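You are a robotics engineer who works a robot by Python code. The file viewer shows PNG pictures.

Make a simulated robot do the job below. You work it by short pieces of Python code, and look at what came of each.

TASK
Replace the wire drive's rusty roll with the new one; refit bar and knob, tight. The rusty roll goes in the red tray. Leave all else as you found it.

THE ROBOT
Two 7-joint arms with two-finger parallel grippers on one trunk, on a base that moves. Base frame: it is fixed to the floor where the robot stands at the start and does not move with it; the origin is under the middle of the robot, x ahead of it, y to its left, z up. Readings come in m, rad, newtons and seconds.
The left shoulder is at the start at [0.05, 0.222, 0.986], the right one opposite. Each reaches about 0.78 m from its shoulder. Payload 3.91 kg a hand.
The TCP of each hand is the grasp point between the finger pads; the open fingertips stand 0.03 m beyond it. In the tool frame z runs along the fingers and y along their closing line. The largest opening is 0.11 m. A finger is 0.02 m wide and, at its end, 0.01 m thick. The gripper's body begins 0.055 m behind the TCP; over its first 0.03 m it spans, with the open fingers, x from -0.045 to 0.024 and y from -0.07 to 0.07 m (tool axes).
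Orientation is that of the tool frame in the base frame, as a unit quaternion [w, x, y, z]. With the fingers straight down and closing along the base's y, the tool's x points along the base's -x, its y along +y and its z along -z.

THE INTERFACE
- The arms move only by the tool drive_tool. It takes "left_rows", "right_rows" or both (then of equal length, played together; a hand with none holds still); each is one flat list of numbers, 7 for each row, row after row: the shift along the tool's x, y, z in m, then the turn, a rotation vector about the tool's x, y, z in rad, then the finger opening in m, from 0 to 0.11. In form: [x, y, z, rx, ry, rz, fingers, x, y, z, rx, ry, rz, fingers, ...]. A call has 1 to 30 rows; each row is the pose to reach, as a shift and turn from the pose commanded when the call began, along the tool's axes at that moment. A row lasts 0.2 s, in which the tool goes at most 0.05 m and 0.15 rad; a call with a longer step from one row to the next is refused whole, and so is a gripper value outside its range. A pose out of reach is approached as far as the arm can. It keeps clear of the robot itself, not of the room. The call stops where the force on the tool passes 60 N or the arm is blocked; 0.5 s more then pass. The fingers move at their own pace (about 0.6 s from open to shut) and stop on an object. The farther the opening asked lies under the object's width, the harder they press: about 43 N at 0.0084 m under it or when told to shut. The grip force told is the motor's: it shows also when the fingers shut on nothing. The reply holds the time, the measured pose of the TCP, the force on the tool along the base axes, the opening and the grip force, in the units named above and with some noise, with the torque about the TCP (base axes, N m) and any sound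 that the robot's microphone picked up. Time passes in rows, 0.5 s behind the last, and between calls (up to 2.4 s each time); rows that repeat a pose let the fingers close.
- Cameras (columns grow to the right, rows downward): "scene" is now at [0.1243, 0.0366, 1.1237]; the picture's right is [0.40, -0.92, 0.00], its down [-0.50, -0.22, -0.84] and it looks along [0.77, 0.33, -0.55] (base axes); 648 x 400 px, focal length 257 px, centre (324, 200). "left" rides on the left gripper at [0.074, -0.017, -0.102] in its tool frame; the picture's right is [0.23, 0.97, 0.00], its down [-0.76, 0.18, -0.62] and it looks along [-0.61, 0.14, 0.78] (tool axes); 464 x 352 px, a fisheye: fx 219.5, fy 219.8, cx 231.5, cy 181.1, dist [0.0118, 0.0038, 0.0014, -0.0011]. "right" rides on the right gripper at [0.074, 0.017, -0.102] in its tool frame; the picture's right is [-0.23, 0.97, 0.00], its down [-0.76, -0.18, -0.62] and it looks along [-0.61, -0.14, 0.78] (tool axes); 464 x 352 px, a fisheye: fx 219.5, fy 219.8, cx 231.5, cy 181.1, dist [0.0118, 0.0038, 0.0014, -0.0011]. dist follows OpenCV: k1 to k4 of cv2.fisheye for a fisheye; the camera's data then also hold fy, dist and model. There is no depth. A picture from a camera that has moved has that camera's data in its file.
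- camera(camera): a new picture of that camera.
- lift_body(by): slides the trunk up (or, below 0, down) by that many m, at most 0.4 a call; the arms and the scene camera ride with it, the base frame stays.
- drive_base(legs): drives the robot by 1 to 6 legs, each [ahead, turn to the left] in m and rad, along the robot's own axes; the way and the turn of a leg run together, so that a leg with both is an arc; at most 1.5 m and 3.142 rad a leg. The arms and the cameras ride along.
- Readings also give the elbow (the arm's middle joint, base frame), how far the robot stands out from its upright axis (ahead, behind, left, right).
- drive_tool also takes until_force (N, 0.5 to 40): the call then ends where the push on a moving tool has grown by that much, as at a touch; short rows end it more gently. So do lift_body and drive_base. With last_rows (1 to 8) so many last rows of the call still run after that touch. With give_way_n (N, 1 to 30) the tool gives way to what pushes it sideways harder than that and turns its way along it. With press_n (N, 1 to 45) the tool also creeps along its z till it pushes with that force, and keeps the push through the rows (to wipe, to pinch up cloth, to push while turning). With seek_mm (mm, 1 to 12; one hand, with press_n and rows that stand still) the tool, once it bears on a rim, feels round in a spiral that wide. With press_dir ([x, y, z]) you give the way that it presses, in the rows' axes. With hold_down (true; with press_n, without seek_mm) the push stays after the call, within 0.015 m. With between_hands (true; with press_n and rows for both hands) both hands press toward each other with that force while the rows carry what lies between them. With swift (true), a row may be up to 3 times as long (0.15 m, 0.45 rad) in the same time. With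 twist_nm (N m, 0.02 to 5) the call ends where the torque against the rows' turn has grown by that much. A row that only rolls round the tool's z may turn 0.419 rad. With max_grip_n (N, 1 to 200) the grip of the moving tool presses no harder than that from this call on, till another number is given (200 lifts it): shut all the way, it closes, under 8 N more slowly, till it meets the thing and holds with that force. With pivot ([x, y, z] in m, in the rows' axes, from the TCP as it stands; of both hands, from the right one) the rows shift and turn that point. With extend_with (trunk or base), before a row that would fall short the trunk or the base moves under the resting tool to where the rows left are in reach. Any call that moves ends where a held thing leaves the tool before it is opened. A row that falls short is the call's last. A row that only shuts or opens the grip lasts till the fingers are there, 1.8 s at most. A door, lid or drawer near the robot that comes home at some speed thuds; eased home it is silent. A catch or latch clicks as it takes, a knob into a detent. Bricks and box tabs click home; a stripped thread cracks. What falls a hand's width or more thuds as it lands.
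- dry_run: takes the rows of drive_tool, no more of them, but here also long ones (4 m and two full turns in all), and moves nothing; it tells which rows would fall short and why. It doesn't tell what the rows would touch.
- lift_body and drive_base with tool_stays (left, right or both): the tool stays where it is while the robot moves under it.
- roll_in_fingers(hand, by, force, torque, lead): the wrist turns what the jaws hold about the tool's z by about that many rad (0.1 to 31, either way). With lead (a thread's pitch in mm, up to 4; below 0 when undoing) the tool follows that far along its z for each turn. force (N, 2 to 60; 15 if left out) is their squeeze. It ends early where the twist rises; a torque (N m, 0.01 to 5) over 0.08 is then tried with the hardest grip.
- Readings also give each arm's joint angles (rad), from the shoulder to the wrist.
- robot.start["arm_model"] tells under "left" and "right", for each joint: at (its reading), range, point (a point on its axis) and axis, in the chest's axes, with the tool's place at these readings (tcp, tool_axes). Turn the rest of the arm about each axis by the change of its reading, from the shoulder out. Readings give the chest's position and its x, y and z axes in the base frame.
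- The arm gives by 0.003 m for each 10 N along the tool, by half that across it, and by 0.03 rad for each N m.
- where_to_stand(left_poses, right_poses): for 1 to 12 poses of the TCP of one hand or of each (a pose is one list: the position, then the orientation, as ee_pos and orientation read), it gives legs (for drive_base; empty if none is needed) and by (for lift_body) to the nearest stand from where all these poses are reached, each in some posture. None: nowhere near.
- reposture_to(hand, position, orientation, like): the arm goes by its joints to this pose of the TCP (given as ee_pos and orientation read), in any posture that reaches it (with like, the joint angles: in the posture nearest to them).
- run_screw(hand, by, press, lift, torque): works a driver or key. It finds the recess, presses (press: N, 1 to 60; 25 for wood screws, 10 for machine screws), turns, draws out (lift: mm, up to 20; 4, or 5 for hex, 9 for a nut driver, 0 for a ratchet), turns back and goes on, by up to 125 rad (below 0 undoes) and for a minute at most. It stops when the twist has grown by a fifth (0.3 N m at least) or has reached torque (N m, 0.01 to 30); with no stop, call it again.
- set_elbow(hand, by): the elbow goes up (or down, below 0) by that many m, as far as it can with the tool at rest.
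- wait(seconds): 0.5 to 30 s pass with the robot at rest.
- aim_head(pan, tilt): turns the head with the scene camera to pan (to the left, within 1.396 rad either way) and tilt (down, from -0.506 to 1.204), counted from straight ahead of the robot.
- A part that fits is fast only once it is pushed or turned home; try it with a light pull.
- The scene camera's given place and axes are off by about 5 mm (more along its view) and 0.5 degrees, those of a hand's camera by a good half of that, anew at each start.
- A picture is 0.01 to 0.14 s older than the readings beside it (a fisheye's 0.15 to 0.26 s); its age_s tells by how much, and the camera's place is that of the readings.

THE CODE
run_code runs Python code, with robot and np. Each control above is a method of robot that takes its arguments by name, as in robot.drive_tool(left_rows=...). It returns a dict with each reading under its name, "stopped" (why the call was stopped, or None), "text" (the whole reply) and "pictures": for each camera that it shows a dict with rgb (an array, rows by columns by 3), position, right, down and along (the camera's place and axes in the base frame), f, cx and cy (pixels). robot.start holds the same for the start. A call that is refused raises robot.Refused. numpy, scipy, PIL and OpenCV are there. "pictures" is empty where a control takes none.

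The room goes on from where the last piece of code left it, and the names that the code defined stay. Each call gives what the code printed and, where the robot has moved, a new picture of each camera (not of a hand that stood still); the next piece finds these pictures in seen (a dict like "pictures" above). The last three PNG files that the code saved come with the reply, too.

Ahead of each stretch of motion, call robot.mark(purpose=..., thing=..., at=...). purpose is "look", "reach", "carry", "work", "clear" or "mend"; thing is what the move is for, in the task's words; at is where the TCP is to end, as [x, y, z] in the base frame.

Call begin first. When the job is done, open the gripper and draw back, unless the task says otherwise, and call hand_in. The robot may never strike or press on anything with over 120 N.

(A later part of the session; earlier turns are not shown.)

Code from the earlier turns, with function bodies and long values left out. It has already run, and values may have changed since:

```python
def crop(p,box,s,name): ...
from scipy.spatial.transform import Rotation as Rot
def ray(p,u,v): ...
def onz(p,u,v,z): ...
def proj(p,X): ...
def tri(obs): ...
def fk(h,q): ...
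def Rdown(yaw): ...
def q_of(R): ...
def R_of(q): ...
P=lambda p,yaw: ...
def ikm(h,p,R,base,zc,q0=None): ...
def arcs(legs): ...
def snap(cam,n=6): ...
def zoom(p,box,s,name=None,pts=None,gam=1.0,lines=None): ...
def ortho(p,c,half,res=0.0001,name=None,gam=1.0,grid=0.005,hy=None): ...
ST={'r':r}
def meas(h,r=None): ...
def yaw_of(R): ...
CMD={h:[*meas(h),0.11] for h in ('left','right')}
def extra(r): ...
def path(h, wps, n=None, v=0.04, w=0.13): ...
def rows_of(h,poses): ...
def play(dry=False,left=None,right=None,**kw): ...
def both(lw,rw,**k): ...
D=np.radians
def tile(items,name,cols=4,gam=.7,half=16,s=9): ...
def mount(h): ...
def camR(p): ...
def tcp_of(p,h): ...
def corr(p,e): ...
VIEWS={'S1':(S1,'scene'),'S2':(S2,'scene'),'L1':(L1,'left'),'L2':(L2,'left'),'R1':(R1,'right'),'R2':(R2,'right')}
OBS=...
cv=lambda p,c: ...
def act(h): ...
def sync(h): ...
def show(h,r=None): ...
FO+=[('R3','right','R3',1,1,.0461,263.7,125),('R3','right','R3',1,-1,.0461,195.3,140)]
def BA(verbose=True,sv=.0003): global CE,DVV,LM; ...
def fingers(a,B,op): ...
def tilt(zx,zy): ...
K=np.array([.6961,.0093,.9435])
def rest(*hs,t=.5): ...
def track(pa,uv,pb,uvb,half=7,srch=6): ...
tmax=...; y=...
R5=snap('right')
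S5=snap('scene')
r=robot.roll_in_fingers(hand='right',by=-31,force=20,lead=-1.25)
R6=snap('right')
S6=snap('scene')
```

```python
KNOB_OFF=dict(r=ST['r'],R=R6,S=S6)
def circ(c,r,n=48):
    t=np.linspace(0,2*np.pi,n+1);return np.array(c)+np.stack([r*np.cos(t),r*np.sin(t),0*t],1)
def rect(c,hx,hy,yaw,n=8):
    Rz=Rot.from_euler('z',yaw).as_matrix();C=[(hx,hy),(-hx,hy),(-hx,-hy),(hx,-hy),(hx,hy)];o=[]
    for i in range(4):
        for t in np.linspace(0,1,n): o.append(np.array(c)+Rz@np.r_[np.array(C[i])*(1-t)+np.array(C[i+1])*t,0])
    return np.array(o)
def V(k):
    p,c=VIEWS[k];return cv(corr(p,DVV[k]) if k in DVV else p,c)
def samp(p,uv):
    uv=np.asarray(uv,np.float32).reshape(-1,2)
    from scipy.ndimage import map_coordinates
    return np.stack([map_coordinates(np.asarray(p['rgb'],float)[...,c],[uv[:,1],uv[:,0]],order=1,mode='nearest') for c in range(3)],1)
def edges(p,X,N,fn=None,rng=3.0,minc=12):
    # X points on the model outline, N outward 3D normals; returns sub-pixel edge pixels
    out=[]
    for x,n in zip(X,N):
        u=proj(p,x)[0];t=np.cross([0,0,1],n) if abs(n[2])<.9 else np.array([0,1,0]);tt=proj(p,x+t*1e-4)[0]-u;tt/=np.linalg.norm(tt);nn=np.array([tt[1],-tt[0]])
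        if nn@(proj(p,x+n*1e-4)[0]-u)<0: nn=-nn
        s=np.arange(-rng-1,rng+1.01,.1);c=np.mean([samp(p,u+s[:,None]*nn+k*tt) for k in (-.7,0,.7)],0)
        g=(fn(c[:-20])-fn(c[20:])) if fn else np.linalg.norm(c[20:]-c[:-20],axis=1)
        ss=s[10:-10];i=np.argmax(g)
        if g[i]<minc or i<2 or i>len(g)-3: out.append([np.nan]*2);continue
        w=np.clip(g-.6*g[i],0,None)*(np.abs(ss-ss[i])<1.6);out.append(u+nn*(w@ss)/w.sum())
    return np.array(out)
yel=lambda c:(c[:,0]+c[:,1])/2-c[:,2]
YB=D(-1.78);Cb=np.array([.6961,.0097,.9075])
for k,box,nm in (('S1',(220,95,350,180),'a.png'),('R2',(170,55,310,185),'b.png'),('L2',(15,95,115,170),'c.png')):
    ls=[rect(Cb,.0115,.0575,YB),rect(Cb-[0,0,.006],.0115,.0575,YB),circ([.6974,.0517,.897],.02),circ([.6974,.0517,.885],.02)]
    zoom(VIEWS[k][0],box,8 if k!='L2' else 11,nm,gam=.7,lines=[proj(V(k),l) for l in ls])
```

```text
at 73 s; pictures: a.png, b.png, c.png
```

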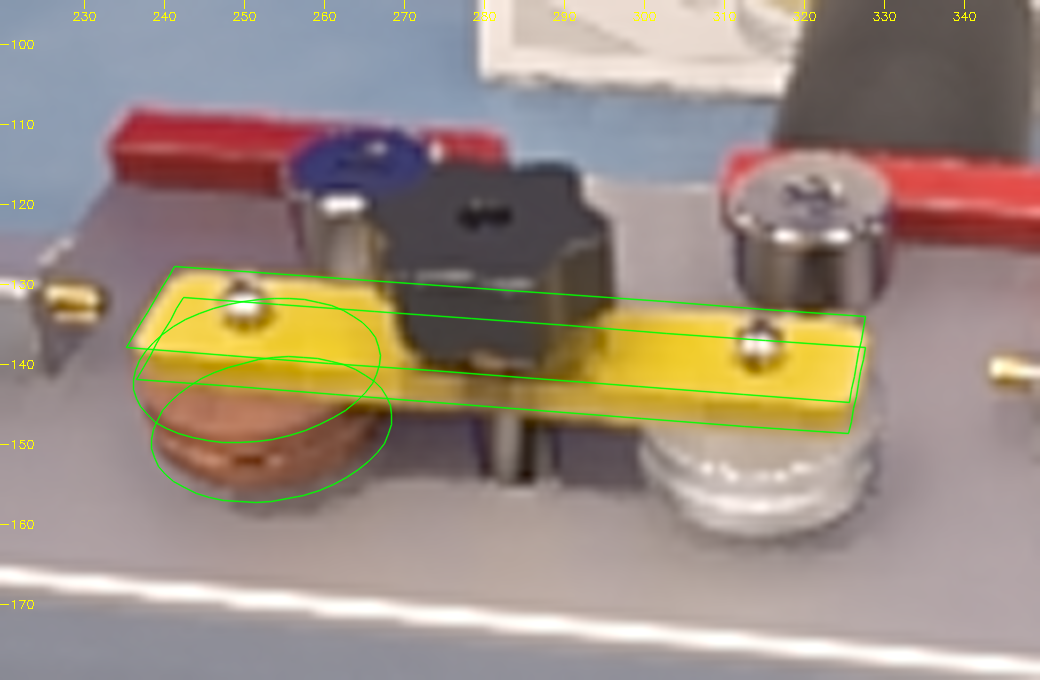

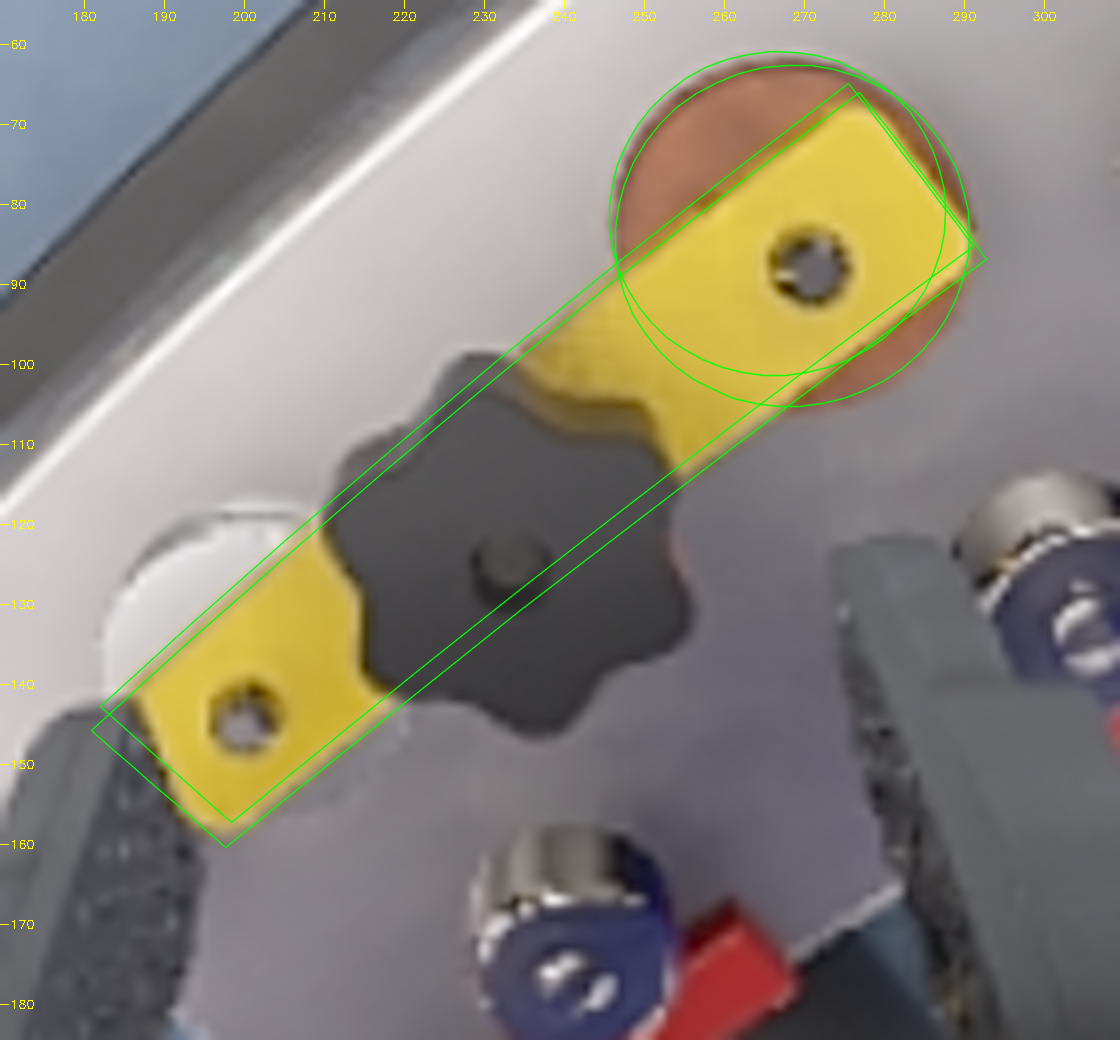

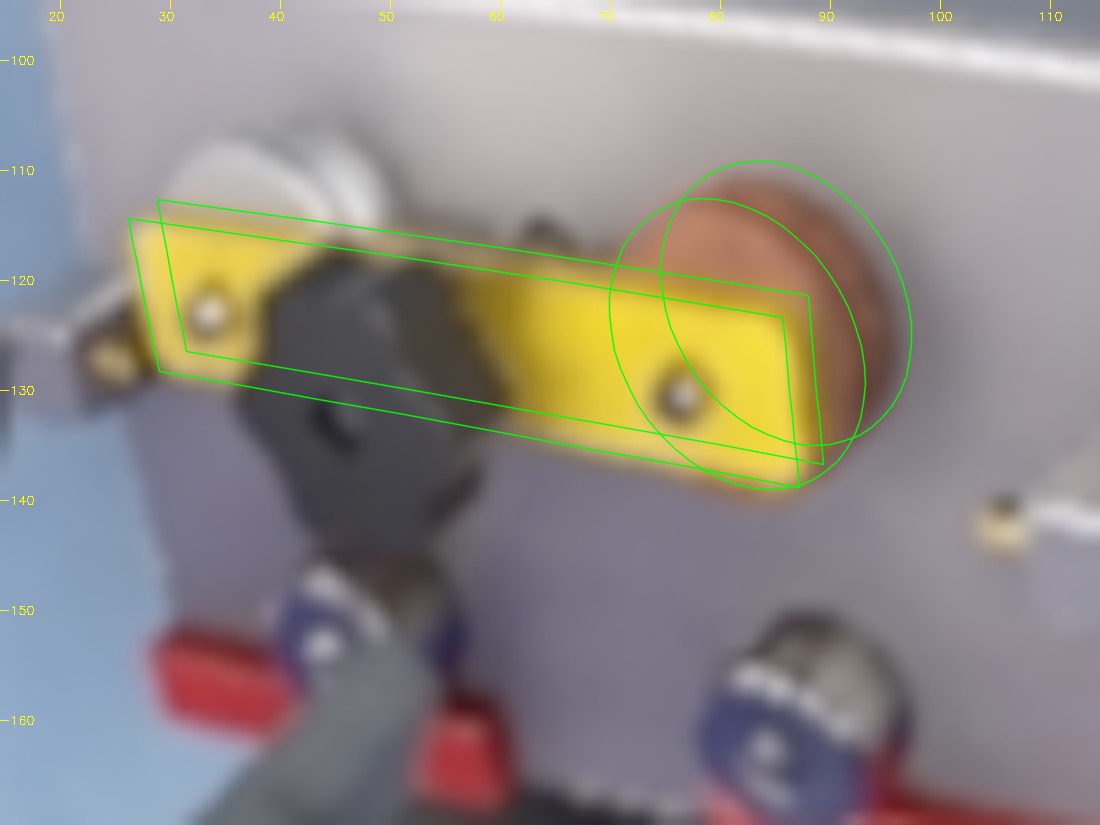

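```python
YK=D(45.58)
CMD['right']=[np.array([.6964,.0098,.955]),Rdown(YK),0.0]
CMD['left']=[np.array([.6325,.2463,1.0305]),Rdown(D(-.15)),.06]
YL=YB+np.pi/2
up=[(np.array([.6964,.0098,.955+d]),Rdown(YK),0.0) for d in (.004,.011,.020,.031)]
sv=list(CMD['right']);CMD['right']=list(up[-1])
pl=both([([.68,.11,1.02],Rdown(D(55)),.05),([.6961,.0097,.972],Rdown(YL),.042)],[([.696,-.04,1.01],Rdown(D(40)),0.),([.69,-.47,.98],Rdown(D(0)),0.)])
CMD['right']=sv
pl=dict(left=[tuple(CMD['left'])]*4+pl['left'],right=up+pl['right'])
print(len(pl['left']),[round(a[0][1]-b[0][1],2) for a,b in zip(pl['left'],pl['right'])])
play(dry=True,**pl)
```

```text
20 [np.float64(0.24), np.float64(0.24), np.float64(0.24), np.float64(0.24), np.float64(0.24), np.float64(0.26), np.float64(0.27), np.float64(0.29), np.float64(0.31), np.float64(0.32), np.float64(0.34), np.float64(0.36), np.float64(0.38), np.float64(0.39), np.float64(0.41), np.float64(0.43), np.float64(0.44), np.float64(0.46), np.float64(0.47), np.float64(0.48)]
every row is in reach
at 73 s; pictures: scene
```

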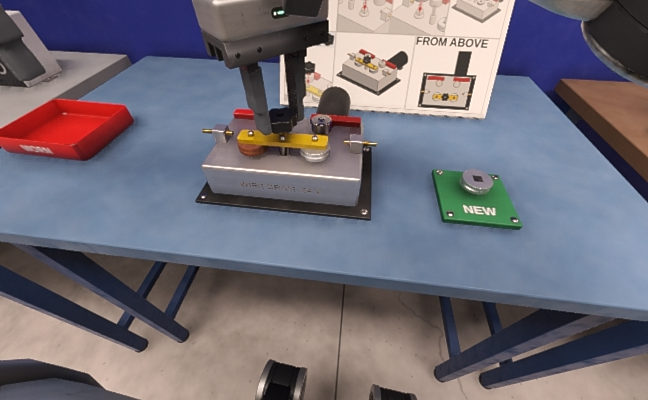

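```python
robot.mark(purpose="carry",thing="knob",at=[.69,-.47,.98])
r=play(right=up)
if not r['stopped']:
    R7=snap('right',3);S7=snap('scene',3)
    robot.mark(purpose="reach",thing="bar",at=[.6961,.0097,.972])
    play(left=pl['left'][4:],right=pl['right'][4:])
    rest('left','right')
    L8=snap('left');S8=snap('scene');R8=snap('right')
    print(ST['r']['left_joint angles'],ST['r']['right_joint angles'],S8['position'])
    zoom(L8,(160,40,310,215),6,'a.png',gam=.7,pts=proj(cv(L8,'left'),list(LM.values())));zoom(S8,(220,75,350,180),9,'b.png',gam=.7);
```

```text
right t 74.4 p [0.6969 0.0105 0.9852] (read-p [-1.7 -1.8  0.3] ) yaw 45.64 z [0.     0.0056] F [0.3, -0.2, -0.7] T [0.0, -0.01, 0.0] op 0.0368 g 41.9 | stop: None
["right joints allow a turn about the tool's z of: [5.934, -0.349]"]
left t 78.0 p [0.6951 0.0104 0.9712] (read-p [-0.4 -1.1 -1.1] ) yaw 88.22 z [ 0.0018 -0.    ] F [-0.5, -0.3, 0.6] T [-0.05, -0.01, -0.03] op 0.0428 g 0.0 | stop: None
right t 78.0 p [ 0.689  -0.468   0.9801] (read-p [-0.3 -0.7 -1.2] ) yaw 0.34 z [-0.0057  0.0053] F [0.9, 0.1, 0.6] T [0.02, 0.0, -0.02] op 0.0368 g 41.0 | stop: None
["left joints allow a turn about the tool's z of: [2.793, -3.665]", "right joints allow a turn about the tool's z of: [5.76, -0.175]"]
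left t 78.5 p [0.6954 0.0106 0.9713] (read-p [-0.4 -1.  -1.2] ) yaw 88.14 z [ 0.0026 -0.0006] F [0.8, 0.5, -0.3] T [-0.02, 0.03, -0.01] op 0.0428 g 0.0 | stop: None
right t 78.5 p [ 0.6892 -0.4683  0.9801] (read-p [-0.3 -0.7 -1.2] ) yaw 0.34 z [-0.0059  0.0057] F [0.2, -0.4, -0.5] T [-0.02, -0.01, 0.04] op 0.0368 g 41.6 | stop: None
[2.531, 0.522, -2.173, 1.843, -0.799, 1.391, -0.506] [2.063, 1.082, -1.627, 1.595, -1.314, 1.941, -2.698] [ 0.4233 -0.071   1.1011]
at 78 s; pictures: scene, right, left, a.png, b.png
```

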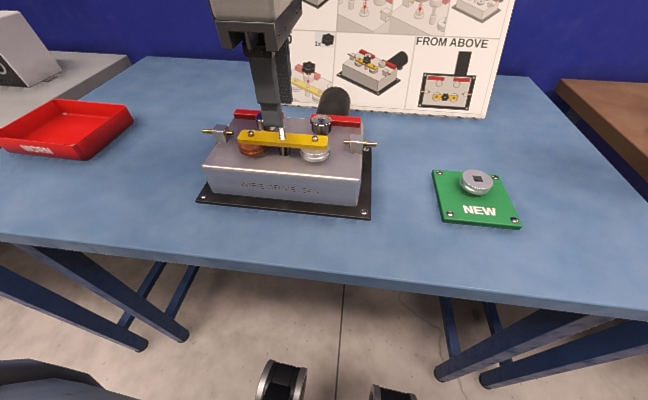

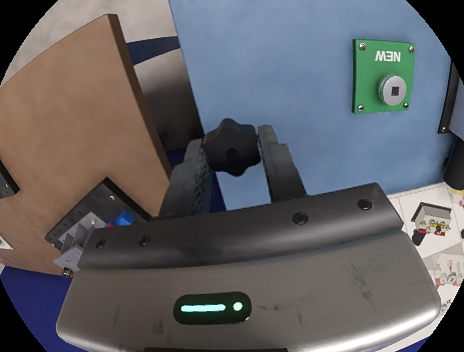

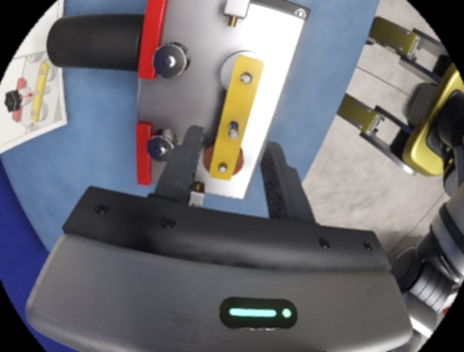

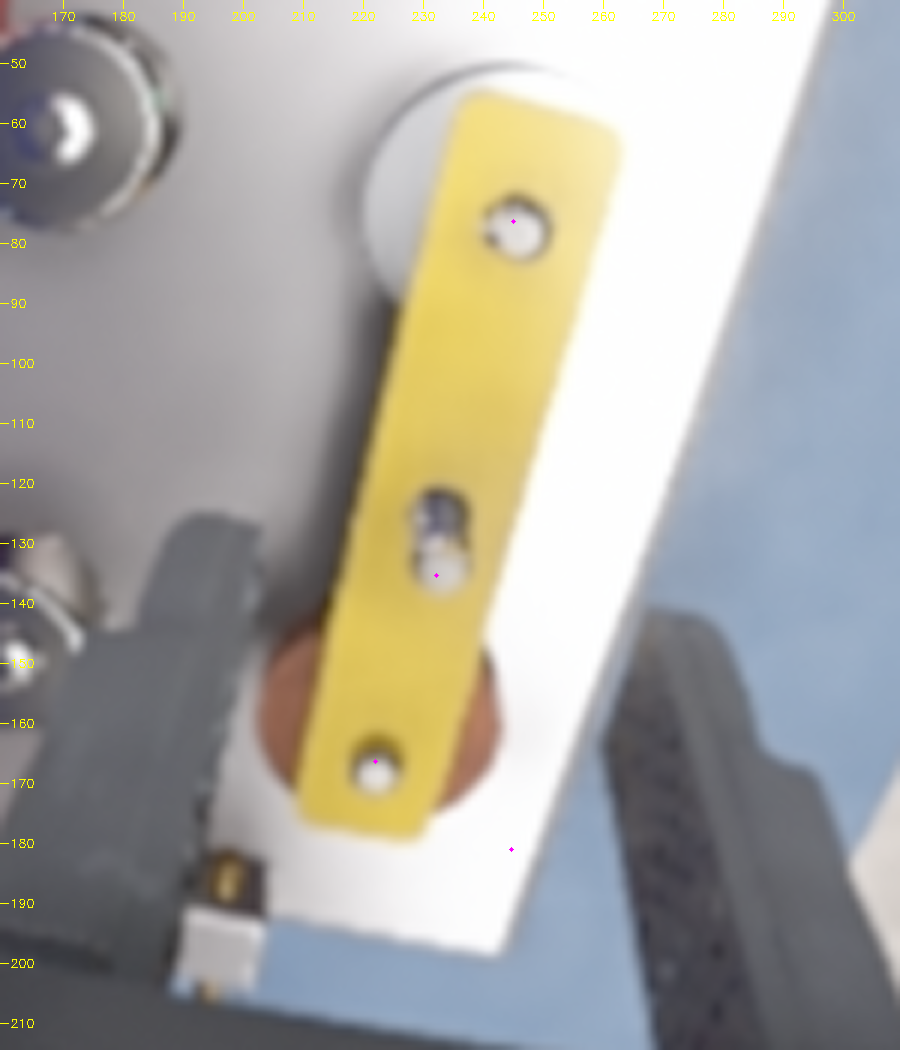

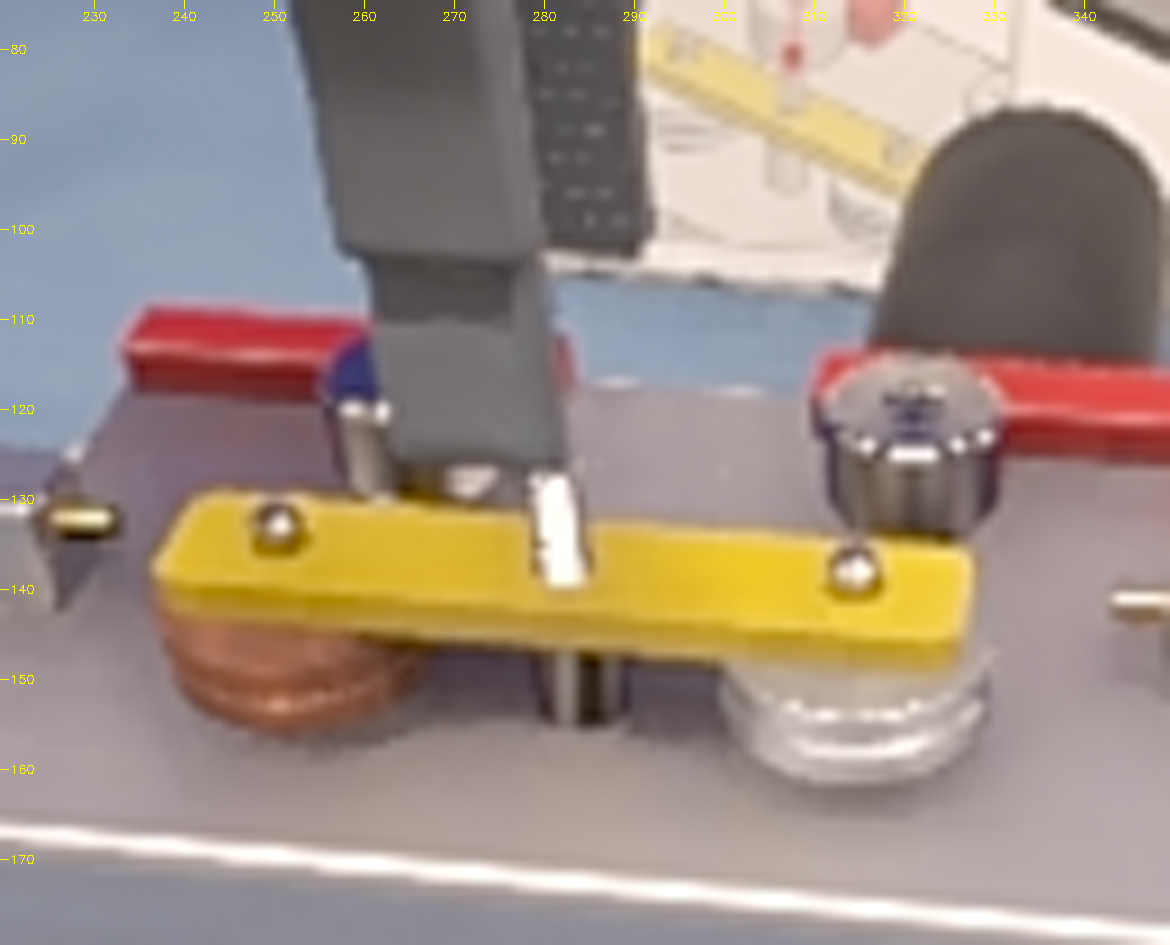

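```python
it=[]
for p,c,ns in ((R6,'right',['bFR','bFL','gBL']),(R8,'right',['gFL','gFR','gBL','gBR','new']),(L8,'left',['bFR'])):
    for n in ns:
        u=proj(cv(p,c),LM[n]);it.append((p,*u[0],u));print(n,u)
tile(it,'a.png',3,half=12,s=14)
```

```text
bFR [[160.6338  10.8574]]
bFL [[330.23   127.0679]]
gBL [[49.9361 49.2382]]
gFL [[410.3575  50.2356]]
gFR [[361.7819  47.2396]]
gBL [[405.0143 105.6667]]
gBR [[360.2289 108.3488]]
new [[394.1881  91.5841]]
bFR [[299.5791  12.4664]]
at 78 s; pictures: a.png
```

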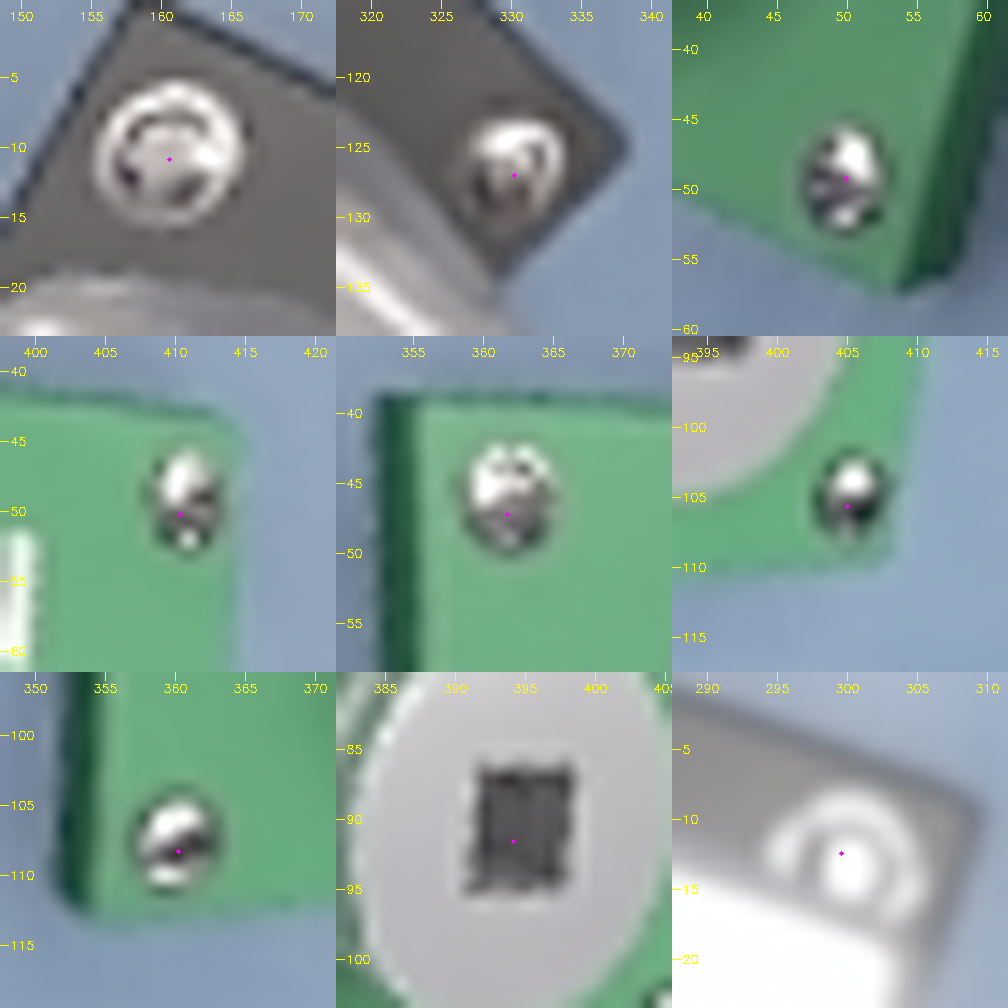

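```python
VIEWS.update(R6=(R6,'right'),R8=(R8,'right'),L8=(L8,'left'),S8=(S8,'scene'))
OBS['bFR'].update(R6=(160.6,10.6),L8=(299.8,13.4));OBS['bFL'].update(R6=(330.2,126.7));OBS['gBL'].update(R6=(49.9,49.3),R8=(405.2,105))
OBS['gFL']['R8']=(410.8,49.3);OBS['gFR']['R8']=(361.9,46.2);OBS['gBR']['R8']=(360,107.5);OBS['new']['R8']=(394.7,90.7)
OBS['pinR'].update(R6=(184.6,104.3),L8=(245.6,77.6),S8=(314.6,137.8));OBS['pinL'].update(L8=(222.2,167.3),S8=(250.3,133))
FO+=[('L8','left','L8',1,-1,.0428,203,127),('L8','left','L8',1,1,.0428,266.5,140.6),('L8','left','L8',-1,1,.0428,259.3,163)]
BA(sv=.0007)
a,B=tcp_of(corr(L8,DVV['L8']),'left');print(a,B[:,2],np.degrees(yaw_of(B)))
d=LM['pinL']-LM['pinR'];print(np.degrees(np.arctan2(-d[0],d[1])),np.linalg.norm(d),(LM['pinL']+LM['pinR'])/2)
print(tcp_of(corr(R6,DVV['R6']),'right'))
for k in DVV:
    p,c=VIEWS[k];print(k,tcp_of(corr(p,DVV[k]),c)[0])
```

```text
cost 64.51780717369675 150 fingers [0.0095 0.0302 0.0009]
scene [-3.28  0.34  1.37  3.63  5.74  2.55]
left [-0.46  2.01 -0.85  2.76 -2.61  1.1 ]
right [-0.47  3.29 -1.57  3.59  0.3   2.16]
L1 [-0.03  0.06 -0.27  0.02  0.18  1.11]
L2 [-0.13 -0.68  0.27 -0.48 -0.06  0.07]
R1 [ 0.13 -0.32 -0.07  0.82 -0.63  0.35]
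R2 [-0.94 -0.   -0.87  2.35  0.63 -0.27]
R3 [ 0.29 -0.62 -0.19 -0.43  0.04 -1.16]
L3 [ 0.15 -0.23 -0.19  0.72 -0.6   0.24]
R4 [ 0.19  0.92  0.39 -0.3   0.54 -0.06]
R6 [-0.06  0.36 -0.04  0.13  0.44  1.07]
R8 [ 0.05  0.19  0.34 -0.97 -0.48  0.02]
L8 [-0.09 -0.4  -0.08  1.01  0.09 -0.11]
pinL [0.6971 0.0516 0.9094] [0.38 0.35 0.74]
pinR [ 0.6943 -0.0319  0.909 ] [0.38 0.36 0.74]
knob [0.6958 0.0097 0.9284] [0.39 0.35 0.76]
new [ 0.7034 -0.2597  0.8505] [0.59 0.57 0.94]
gFL [ 0.6518 -0.2168  0.831 ] [0.53 0.55 0.91]
gFR [ 0.649  -0.2986  0.8308] [0.59 0.6  0.97]
gBL [ 0.7337 -0.22    0.8311] [0.62 0.57 0.96]
gBR [ 0.7308 -0.3018  0.8308] [0.68 0.62 1.03]
bFL [0.6544 0.1258 0.8291] [0.47 0.43 0.89]
bFR [ 0.647  -0.1028  0.8283] [0.45 0.47 0.84]
[]
[0.6956 0.0102 0.971 ] [ 0.0028 -0.0016 -1.    ] 88.1445217796755
-1.9031050244322538 0.08361923557812524 [0.6957 0.0098 0.9092]
(array([0.6969, 0.0099, 0.9556]), array([[-0.7003, -0.7138, -0.0011],
       [-0.7138,  0.7003,  0.0052],
       [-0.003 ,  0.0044, -1.    ]]))
L1 [0.6911 0.0411 1.0594]
L2 [0.6331 0.2466 1.0305]
R1 [ 0.6017 -0.2426  1.0984]
R2 [0.6963 0.0081 0.9866]
R3 [0.6943 0.0108 0.9414]
L3 [0.6329 0.2465 1.0312]
R4 [0.6966 0.0095 0.9448]
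R6 [0.6969 0.0099 0.9556]
R8 [ 0.6896 -0.4684  0.98  ]
L8 [0.6956 0.0102 0.971 ]
at 78 s; pictures: none, as the robot has not moved
```

```python
PB=np.array([.6961,.0096,.9325]);RB=Rdown(YL)
robot.mark(purpose="reach",thing="bar",at=list(PB))
play(left=path('left',[(PB,RB,.032)],n=5)+[(PB,RB,.032),(PB,RB,0.0)])
rest('left')
L9=snap('left');S9=snap('scene');BAR_ON=dict(r=ST['r'],L=L9,S=S9)
Cb=np.array([.6957,.0098,.907]);YB=D(-1.86)
ls=[rect(Cb,.011,.057,YB),rect(Cb-[0,0,.006],.011,.057,YB)]
zoom(L9,(160,55,310,230),6,'a.png',gam=.7,lines=[proj(cv(L9,'left'),l) for l in ls]);zoom(S9,(220,95,350,180),9,'b.png',gam=.7);
```

```text
left t 80.2 p [0.6981 0.0095 0.9315] (read-p [-2.1 -1.  -0.3] ) yaw 88.19 z [-0.0006 -0.0015] F [-2.4, -0.2, -0.8] T [0.02, 0.08, -0.02] op 0.0215 g 43.1 | stop: None
["left joints allow a turn about the tool's z of: [2.793, -3.665]"]
left t 80.7 p [0.6981 0.0095 0.9315] (read-p [-2.1 -1.  -0.3] ) yaw 88.19 z [-0.0016 -0.0015] F [-3.0, 0.0, -0.2] T [-0.02, 0.11, 0.01] op 0.0215 g 42.8 | stop: None
at 81 s; pictures: scene, left, a.png, b.png
```

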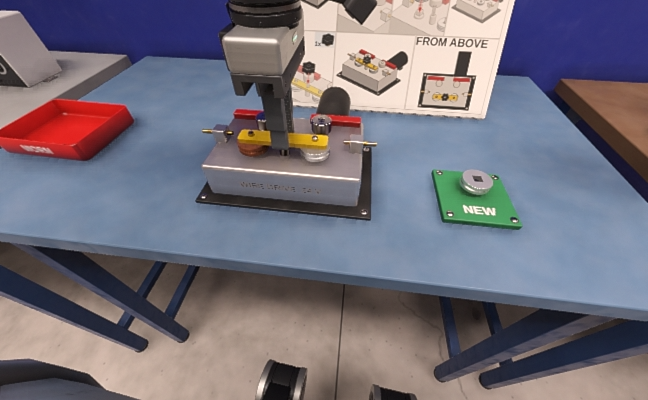

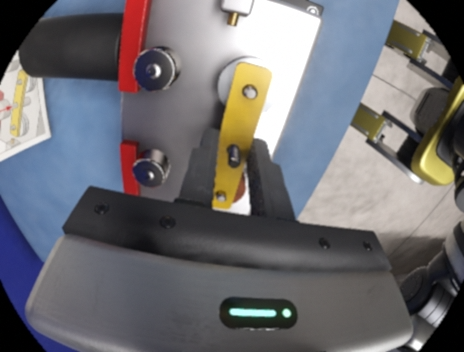

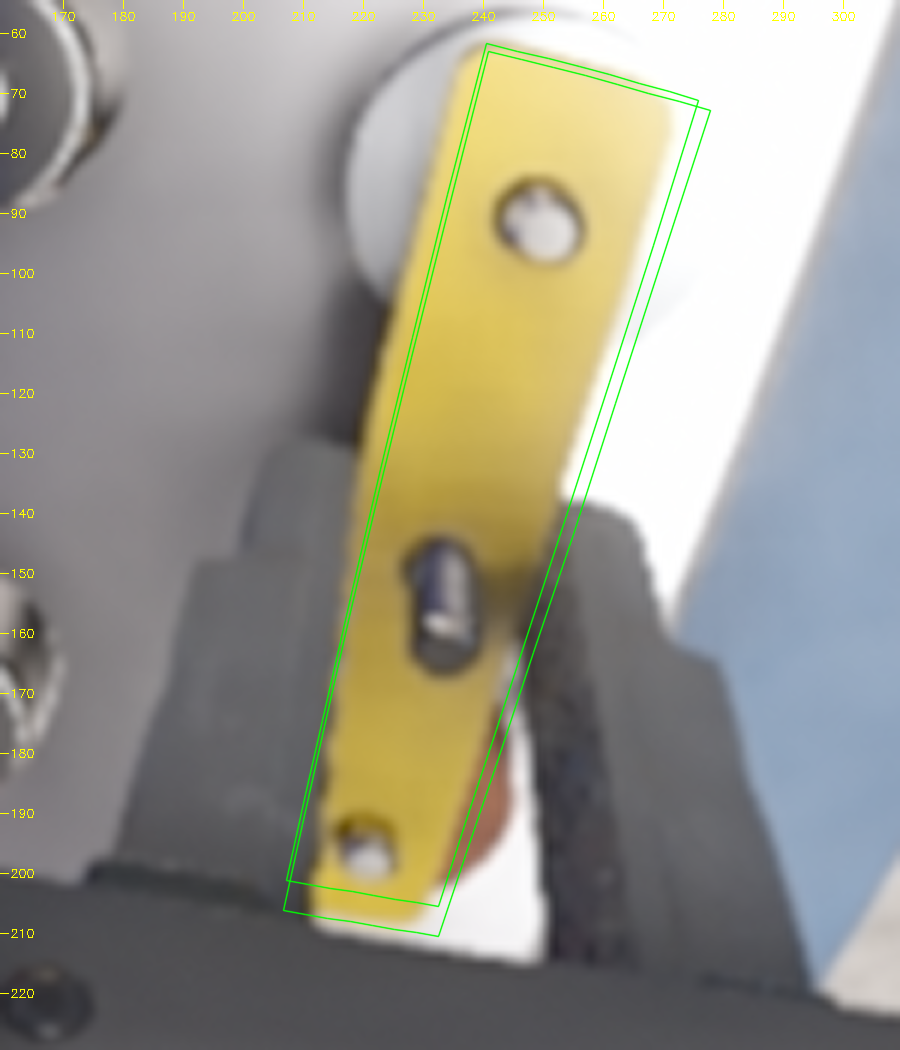

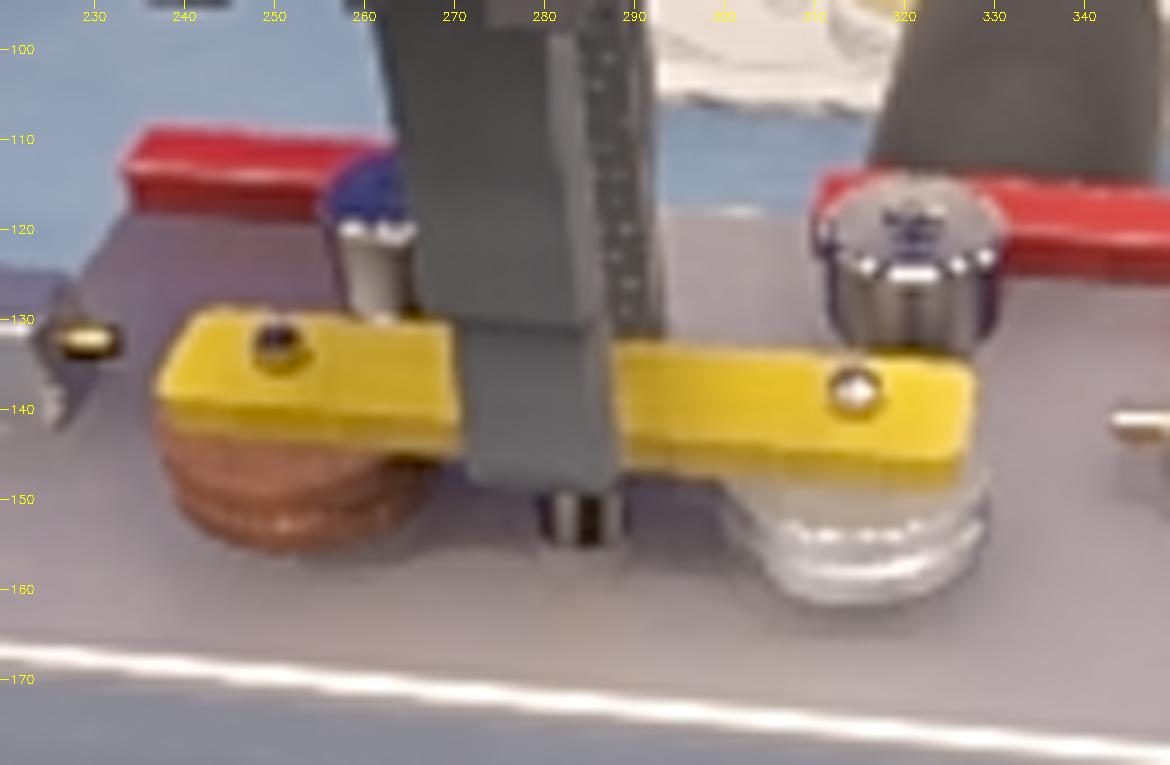

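```python
PB=np.array([.6957,.0096,.9325])
robot.mark(purpose="carry",thing="bar",at=[.6957,.0096,.9625])
r=play(left=[(PB+[0,0,d],RB,0.) for d in (.001,.004,.009,.015,.021,.027,.030)],until_force=12)
L10=snap('left');S10=snap('scene');BAR_UP=dict(r=ST['r'],L=L10,S=S10)
zoom(L10,(160,55,310,230),6,'a.png',gam=.7);zoom(S10,(220,85,350,180),9,'b.png',gam=.7);
```

```text
left t 82.6 p [0.6959 0.0091 0.9634] (read-p [ 1.6  0.4 -0.5] ) yaw 88.24 z [0.0035 0.0006] F [0.0, 0.1, -1.9] T [0.06, -0.01, -0.06] op 0.0215 g 42.6 | stop: None
["left joints allow a turn about the tool's z of: [2.793, -3.665]"]
at 83 s; pictures: scene, left, a.png, b.png
```

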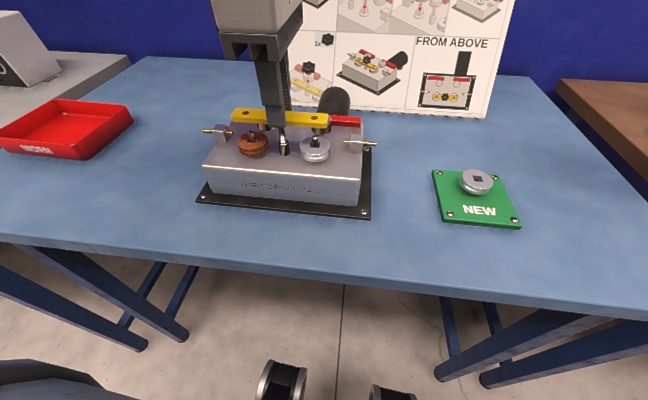

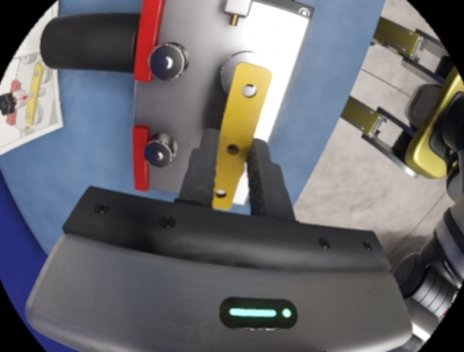

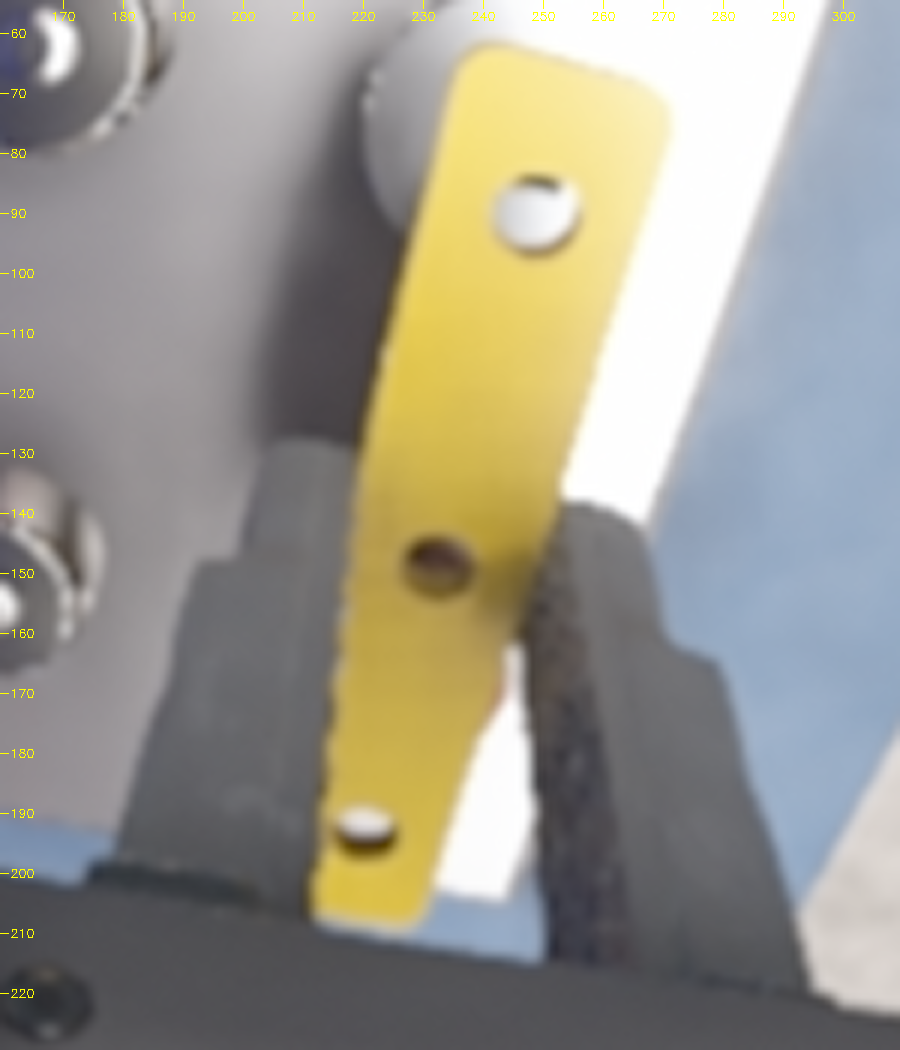

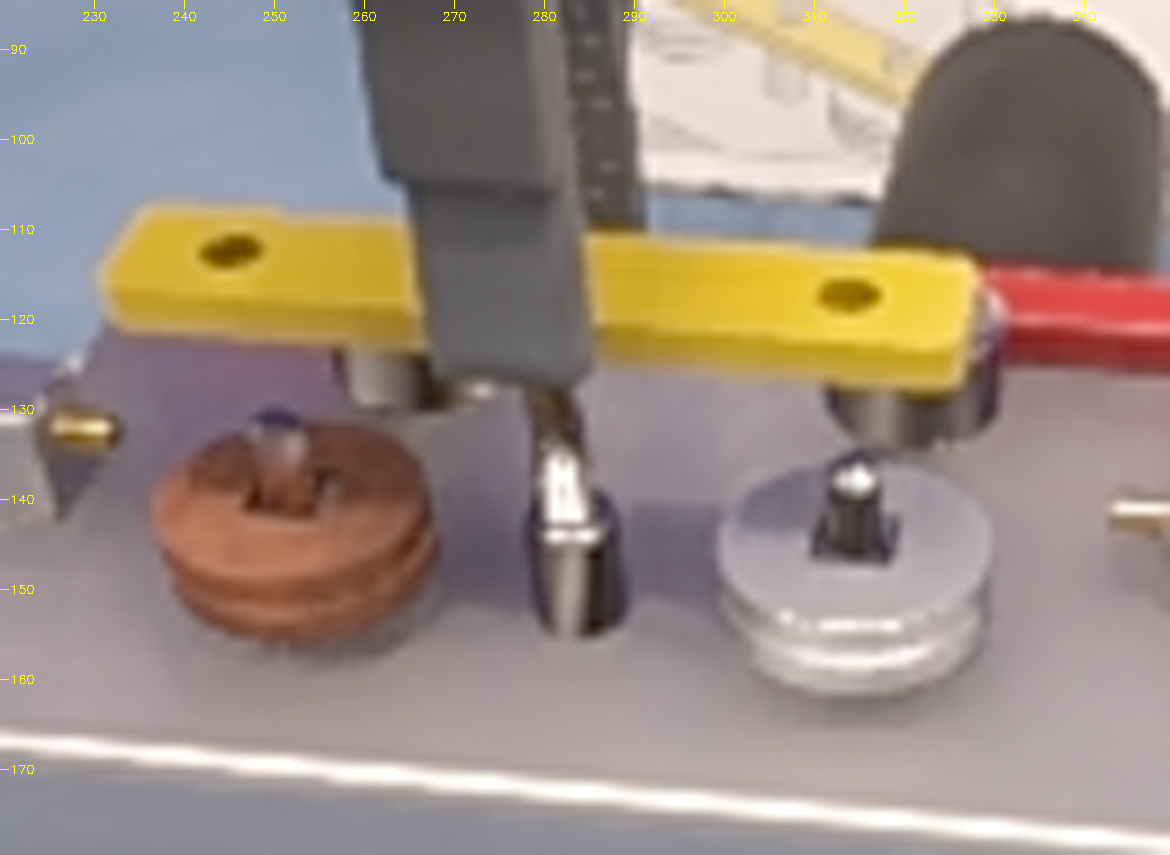

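```python
PT=np.array([.645,.25,.862])
pl=path('left',[([.693,.03,.972],RB,0.),([.655,.21,.955],RB,0.),([.646,.247,.90],RB,0.),(PT,RB,0.)])
play(dry=True,left=pl)
robot.mark(purpose="carry",thing="bar",at=[.645,.25,.852])
r=play(left=pl)
if not r['stopped']:
    r=play(left=[(PT-[0,0,d],RB,0.) for d in np.arange(.002,.0181,.002)],until_force=4)
    print(r['left_ee_pos'],r['left_joint angles'])
L11=snap('left');S11=snap('scene')
zoom(L11,(160,55,310,230),6,'a.png',gam=.7);zoom(S11,(60,130,200,230),8,'b.png',gam=.7);
```

```text
every row is in reach
left t 85.1 p [0.6473 0.2504 0.8637] (read-p [-2.5 -0.1 -1.3] ) yaw 88.08 z [0.0024 0.0025] F [0.1, 0.0, -0.7] T [0.0, -0.01, 0.0] op 0.0215 g 43.1 | stop: None
["left joints allow a turn about the tool's z of: [2.094, -3.84]"]
left t 87.0 p [0.647  0.2496 0.8525] (read-p [-0.6  0.8 -0.3] ) yaw 88.16 z [ 0.0022 -0.0003] F [-0.7, -0.5, -0.1] T [-0.02, 0.01, -0.01] op 0.0215 g 43.8 | stop: stopped in row 7 (left hand): the force on the tool changed by as much as was asked; the commanded pose now lies on the row's line, as far along as the tool got
["left joints allow a turn about the tool's z of: [2.094, -3.84]", "stopped in row 7 (left hand): the force on the tool changed by as much as was asked; the commanded pose now lies on the row's line, as far along as the tool got"]
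[0.6464, 0.2504, 0.8522] [2.424, 1.562, -2.21, 2.227, -1.436, 1.737, -0.822]
at 87 s; pictures: scene, left, a.png, b.png
```

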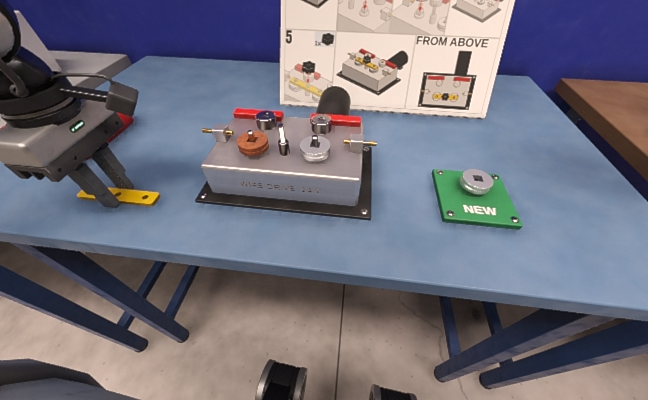

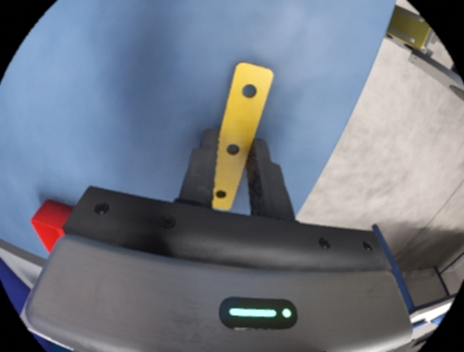

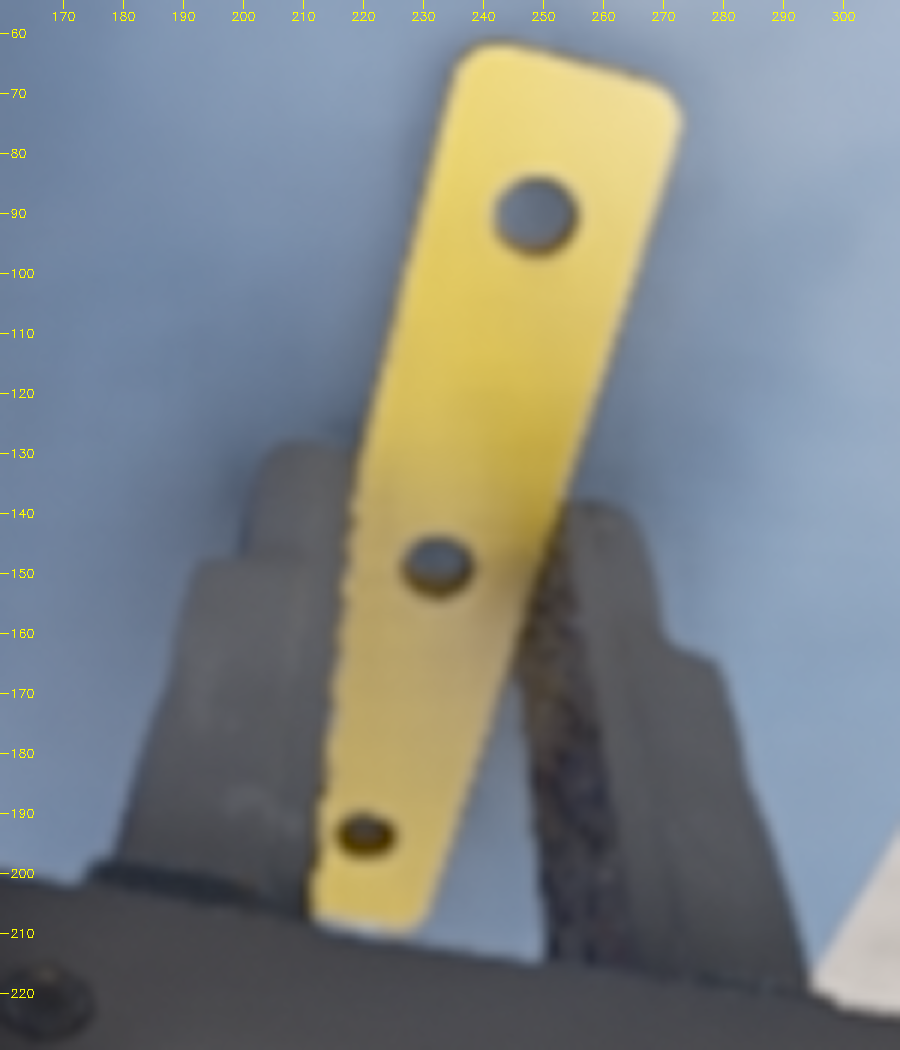

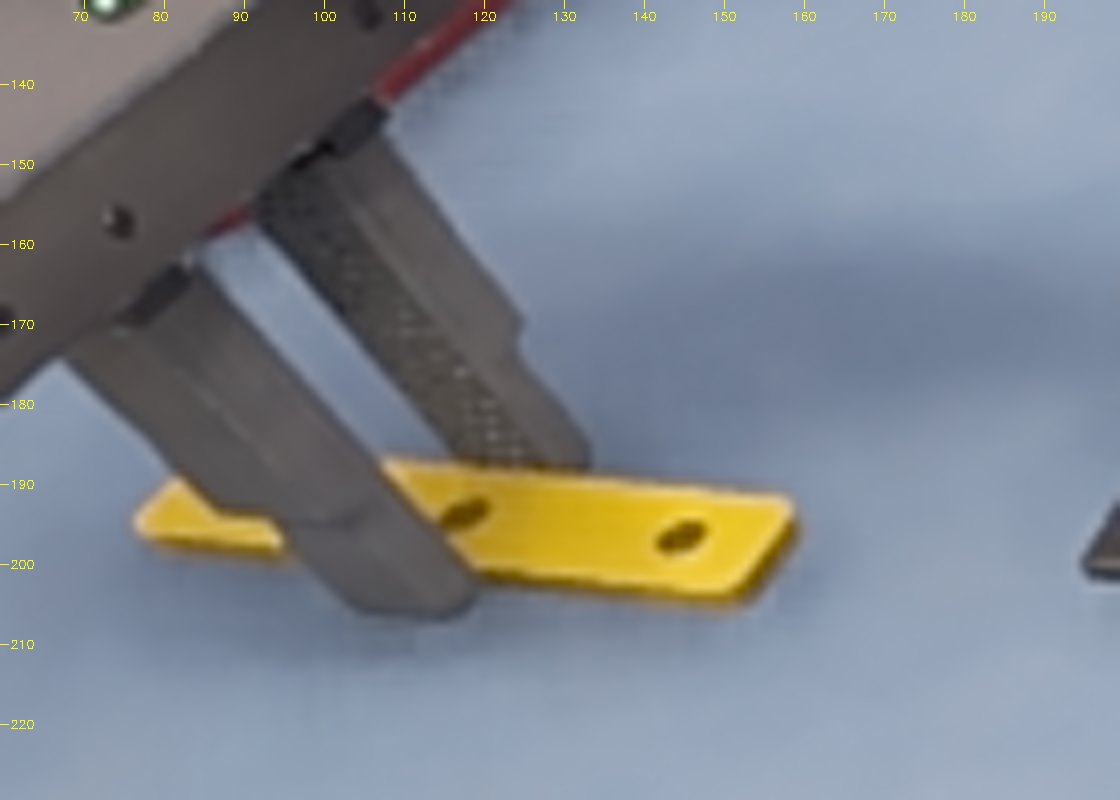

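```python
PT=np.array([.645,.25,.852]);CMD['left']=[PT.copy(),RB,0.]
YR=YB+D(45);RR=Rdown(YR);PR=np.array([.6971,.0516,.958])
robot.mark(purpose="clear",thing="bar",at=[.645,.25,.852])
play(left=[(PT,RB,.036)])
robot.mark(purpose="reach",thing="rusty roll",at=list(PR))
pl=path('left',[([.646,.248,.90],RB,.045),([.66,.205,.965],Rdown(D(75)),.054),([.692,.08,.972],Rdown(D(48)),.054),(PR,RR,.054)])
play(left=pl);rest('left')
L12=snap('left');S12=snap('scene')
zoom(L12,(160,70,310,210),7,'a.png',gam=.7,pts=proj(cv(L12,'left'),list(LM.values())));zoom(S12,(205,85,335,180),9,'b.png',gam=.7);
```

```text
left t 87.3 p [0.647  0.2495 0.8524] (read-p [-0.7  0.8 -0.2] ) yaw 88.16 z [ 0.0021 -0.0003] F [0.1, 0.2, 0.4] T [0.0, 0.02, 0.0] op 0.0357 g 0.1 | stop: None
["left joints allow a turn about the tool's z of: [2.094, -3.84]"]
left t 90.0 p [0.699  0.0514 0.9571] (read-p [-1.7 -0.2 -1.5] ) yaw 43.14 z [ 0.0045 -0.0018] F [0.4, 0.3, -0.2] T [0.04, -0.01, 0.0] op 0.0527 g 0.0 | stop: None
["left joints allow a turn about the tool's z of: [1.92, -4.538]"]
left t 90.5 p [0.6989 0.0517 0.957 ] (read-p [-1.6 -0.3 -1.4] ) yaw 43.20 z [ 0.0041 -0.0024] F [-0.3, 0.5, 0.1] T [0.04, 0.0, -0.01] op 0.0527 g 0.0 | stop: None
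at 90 s; pictures: scene, left, a.png, b.png
```

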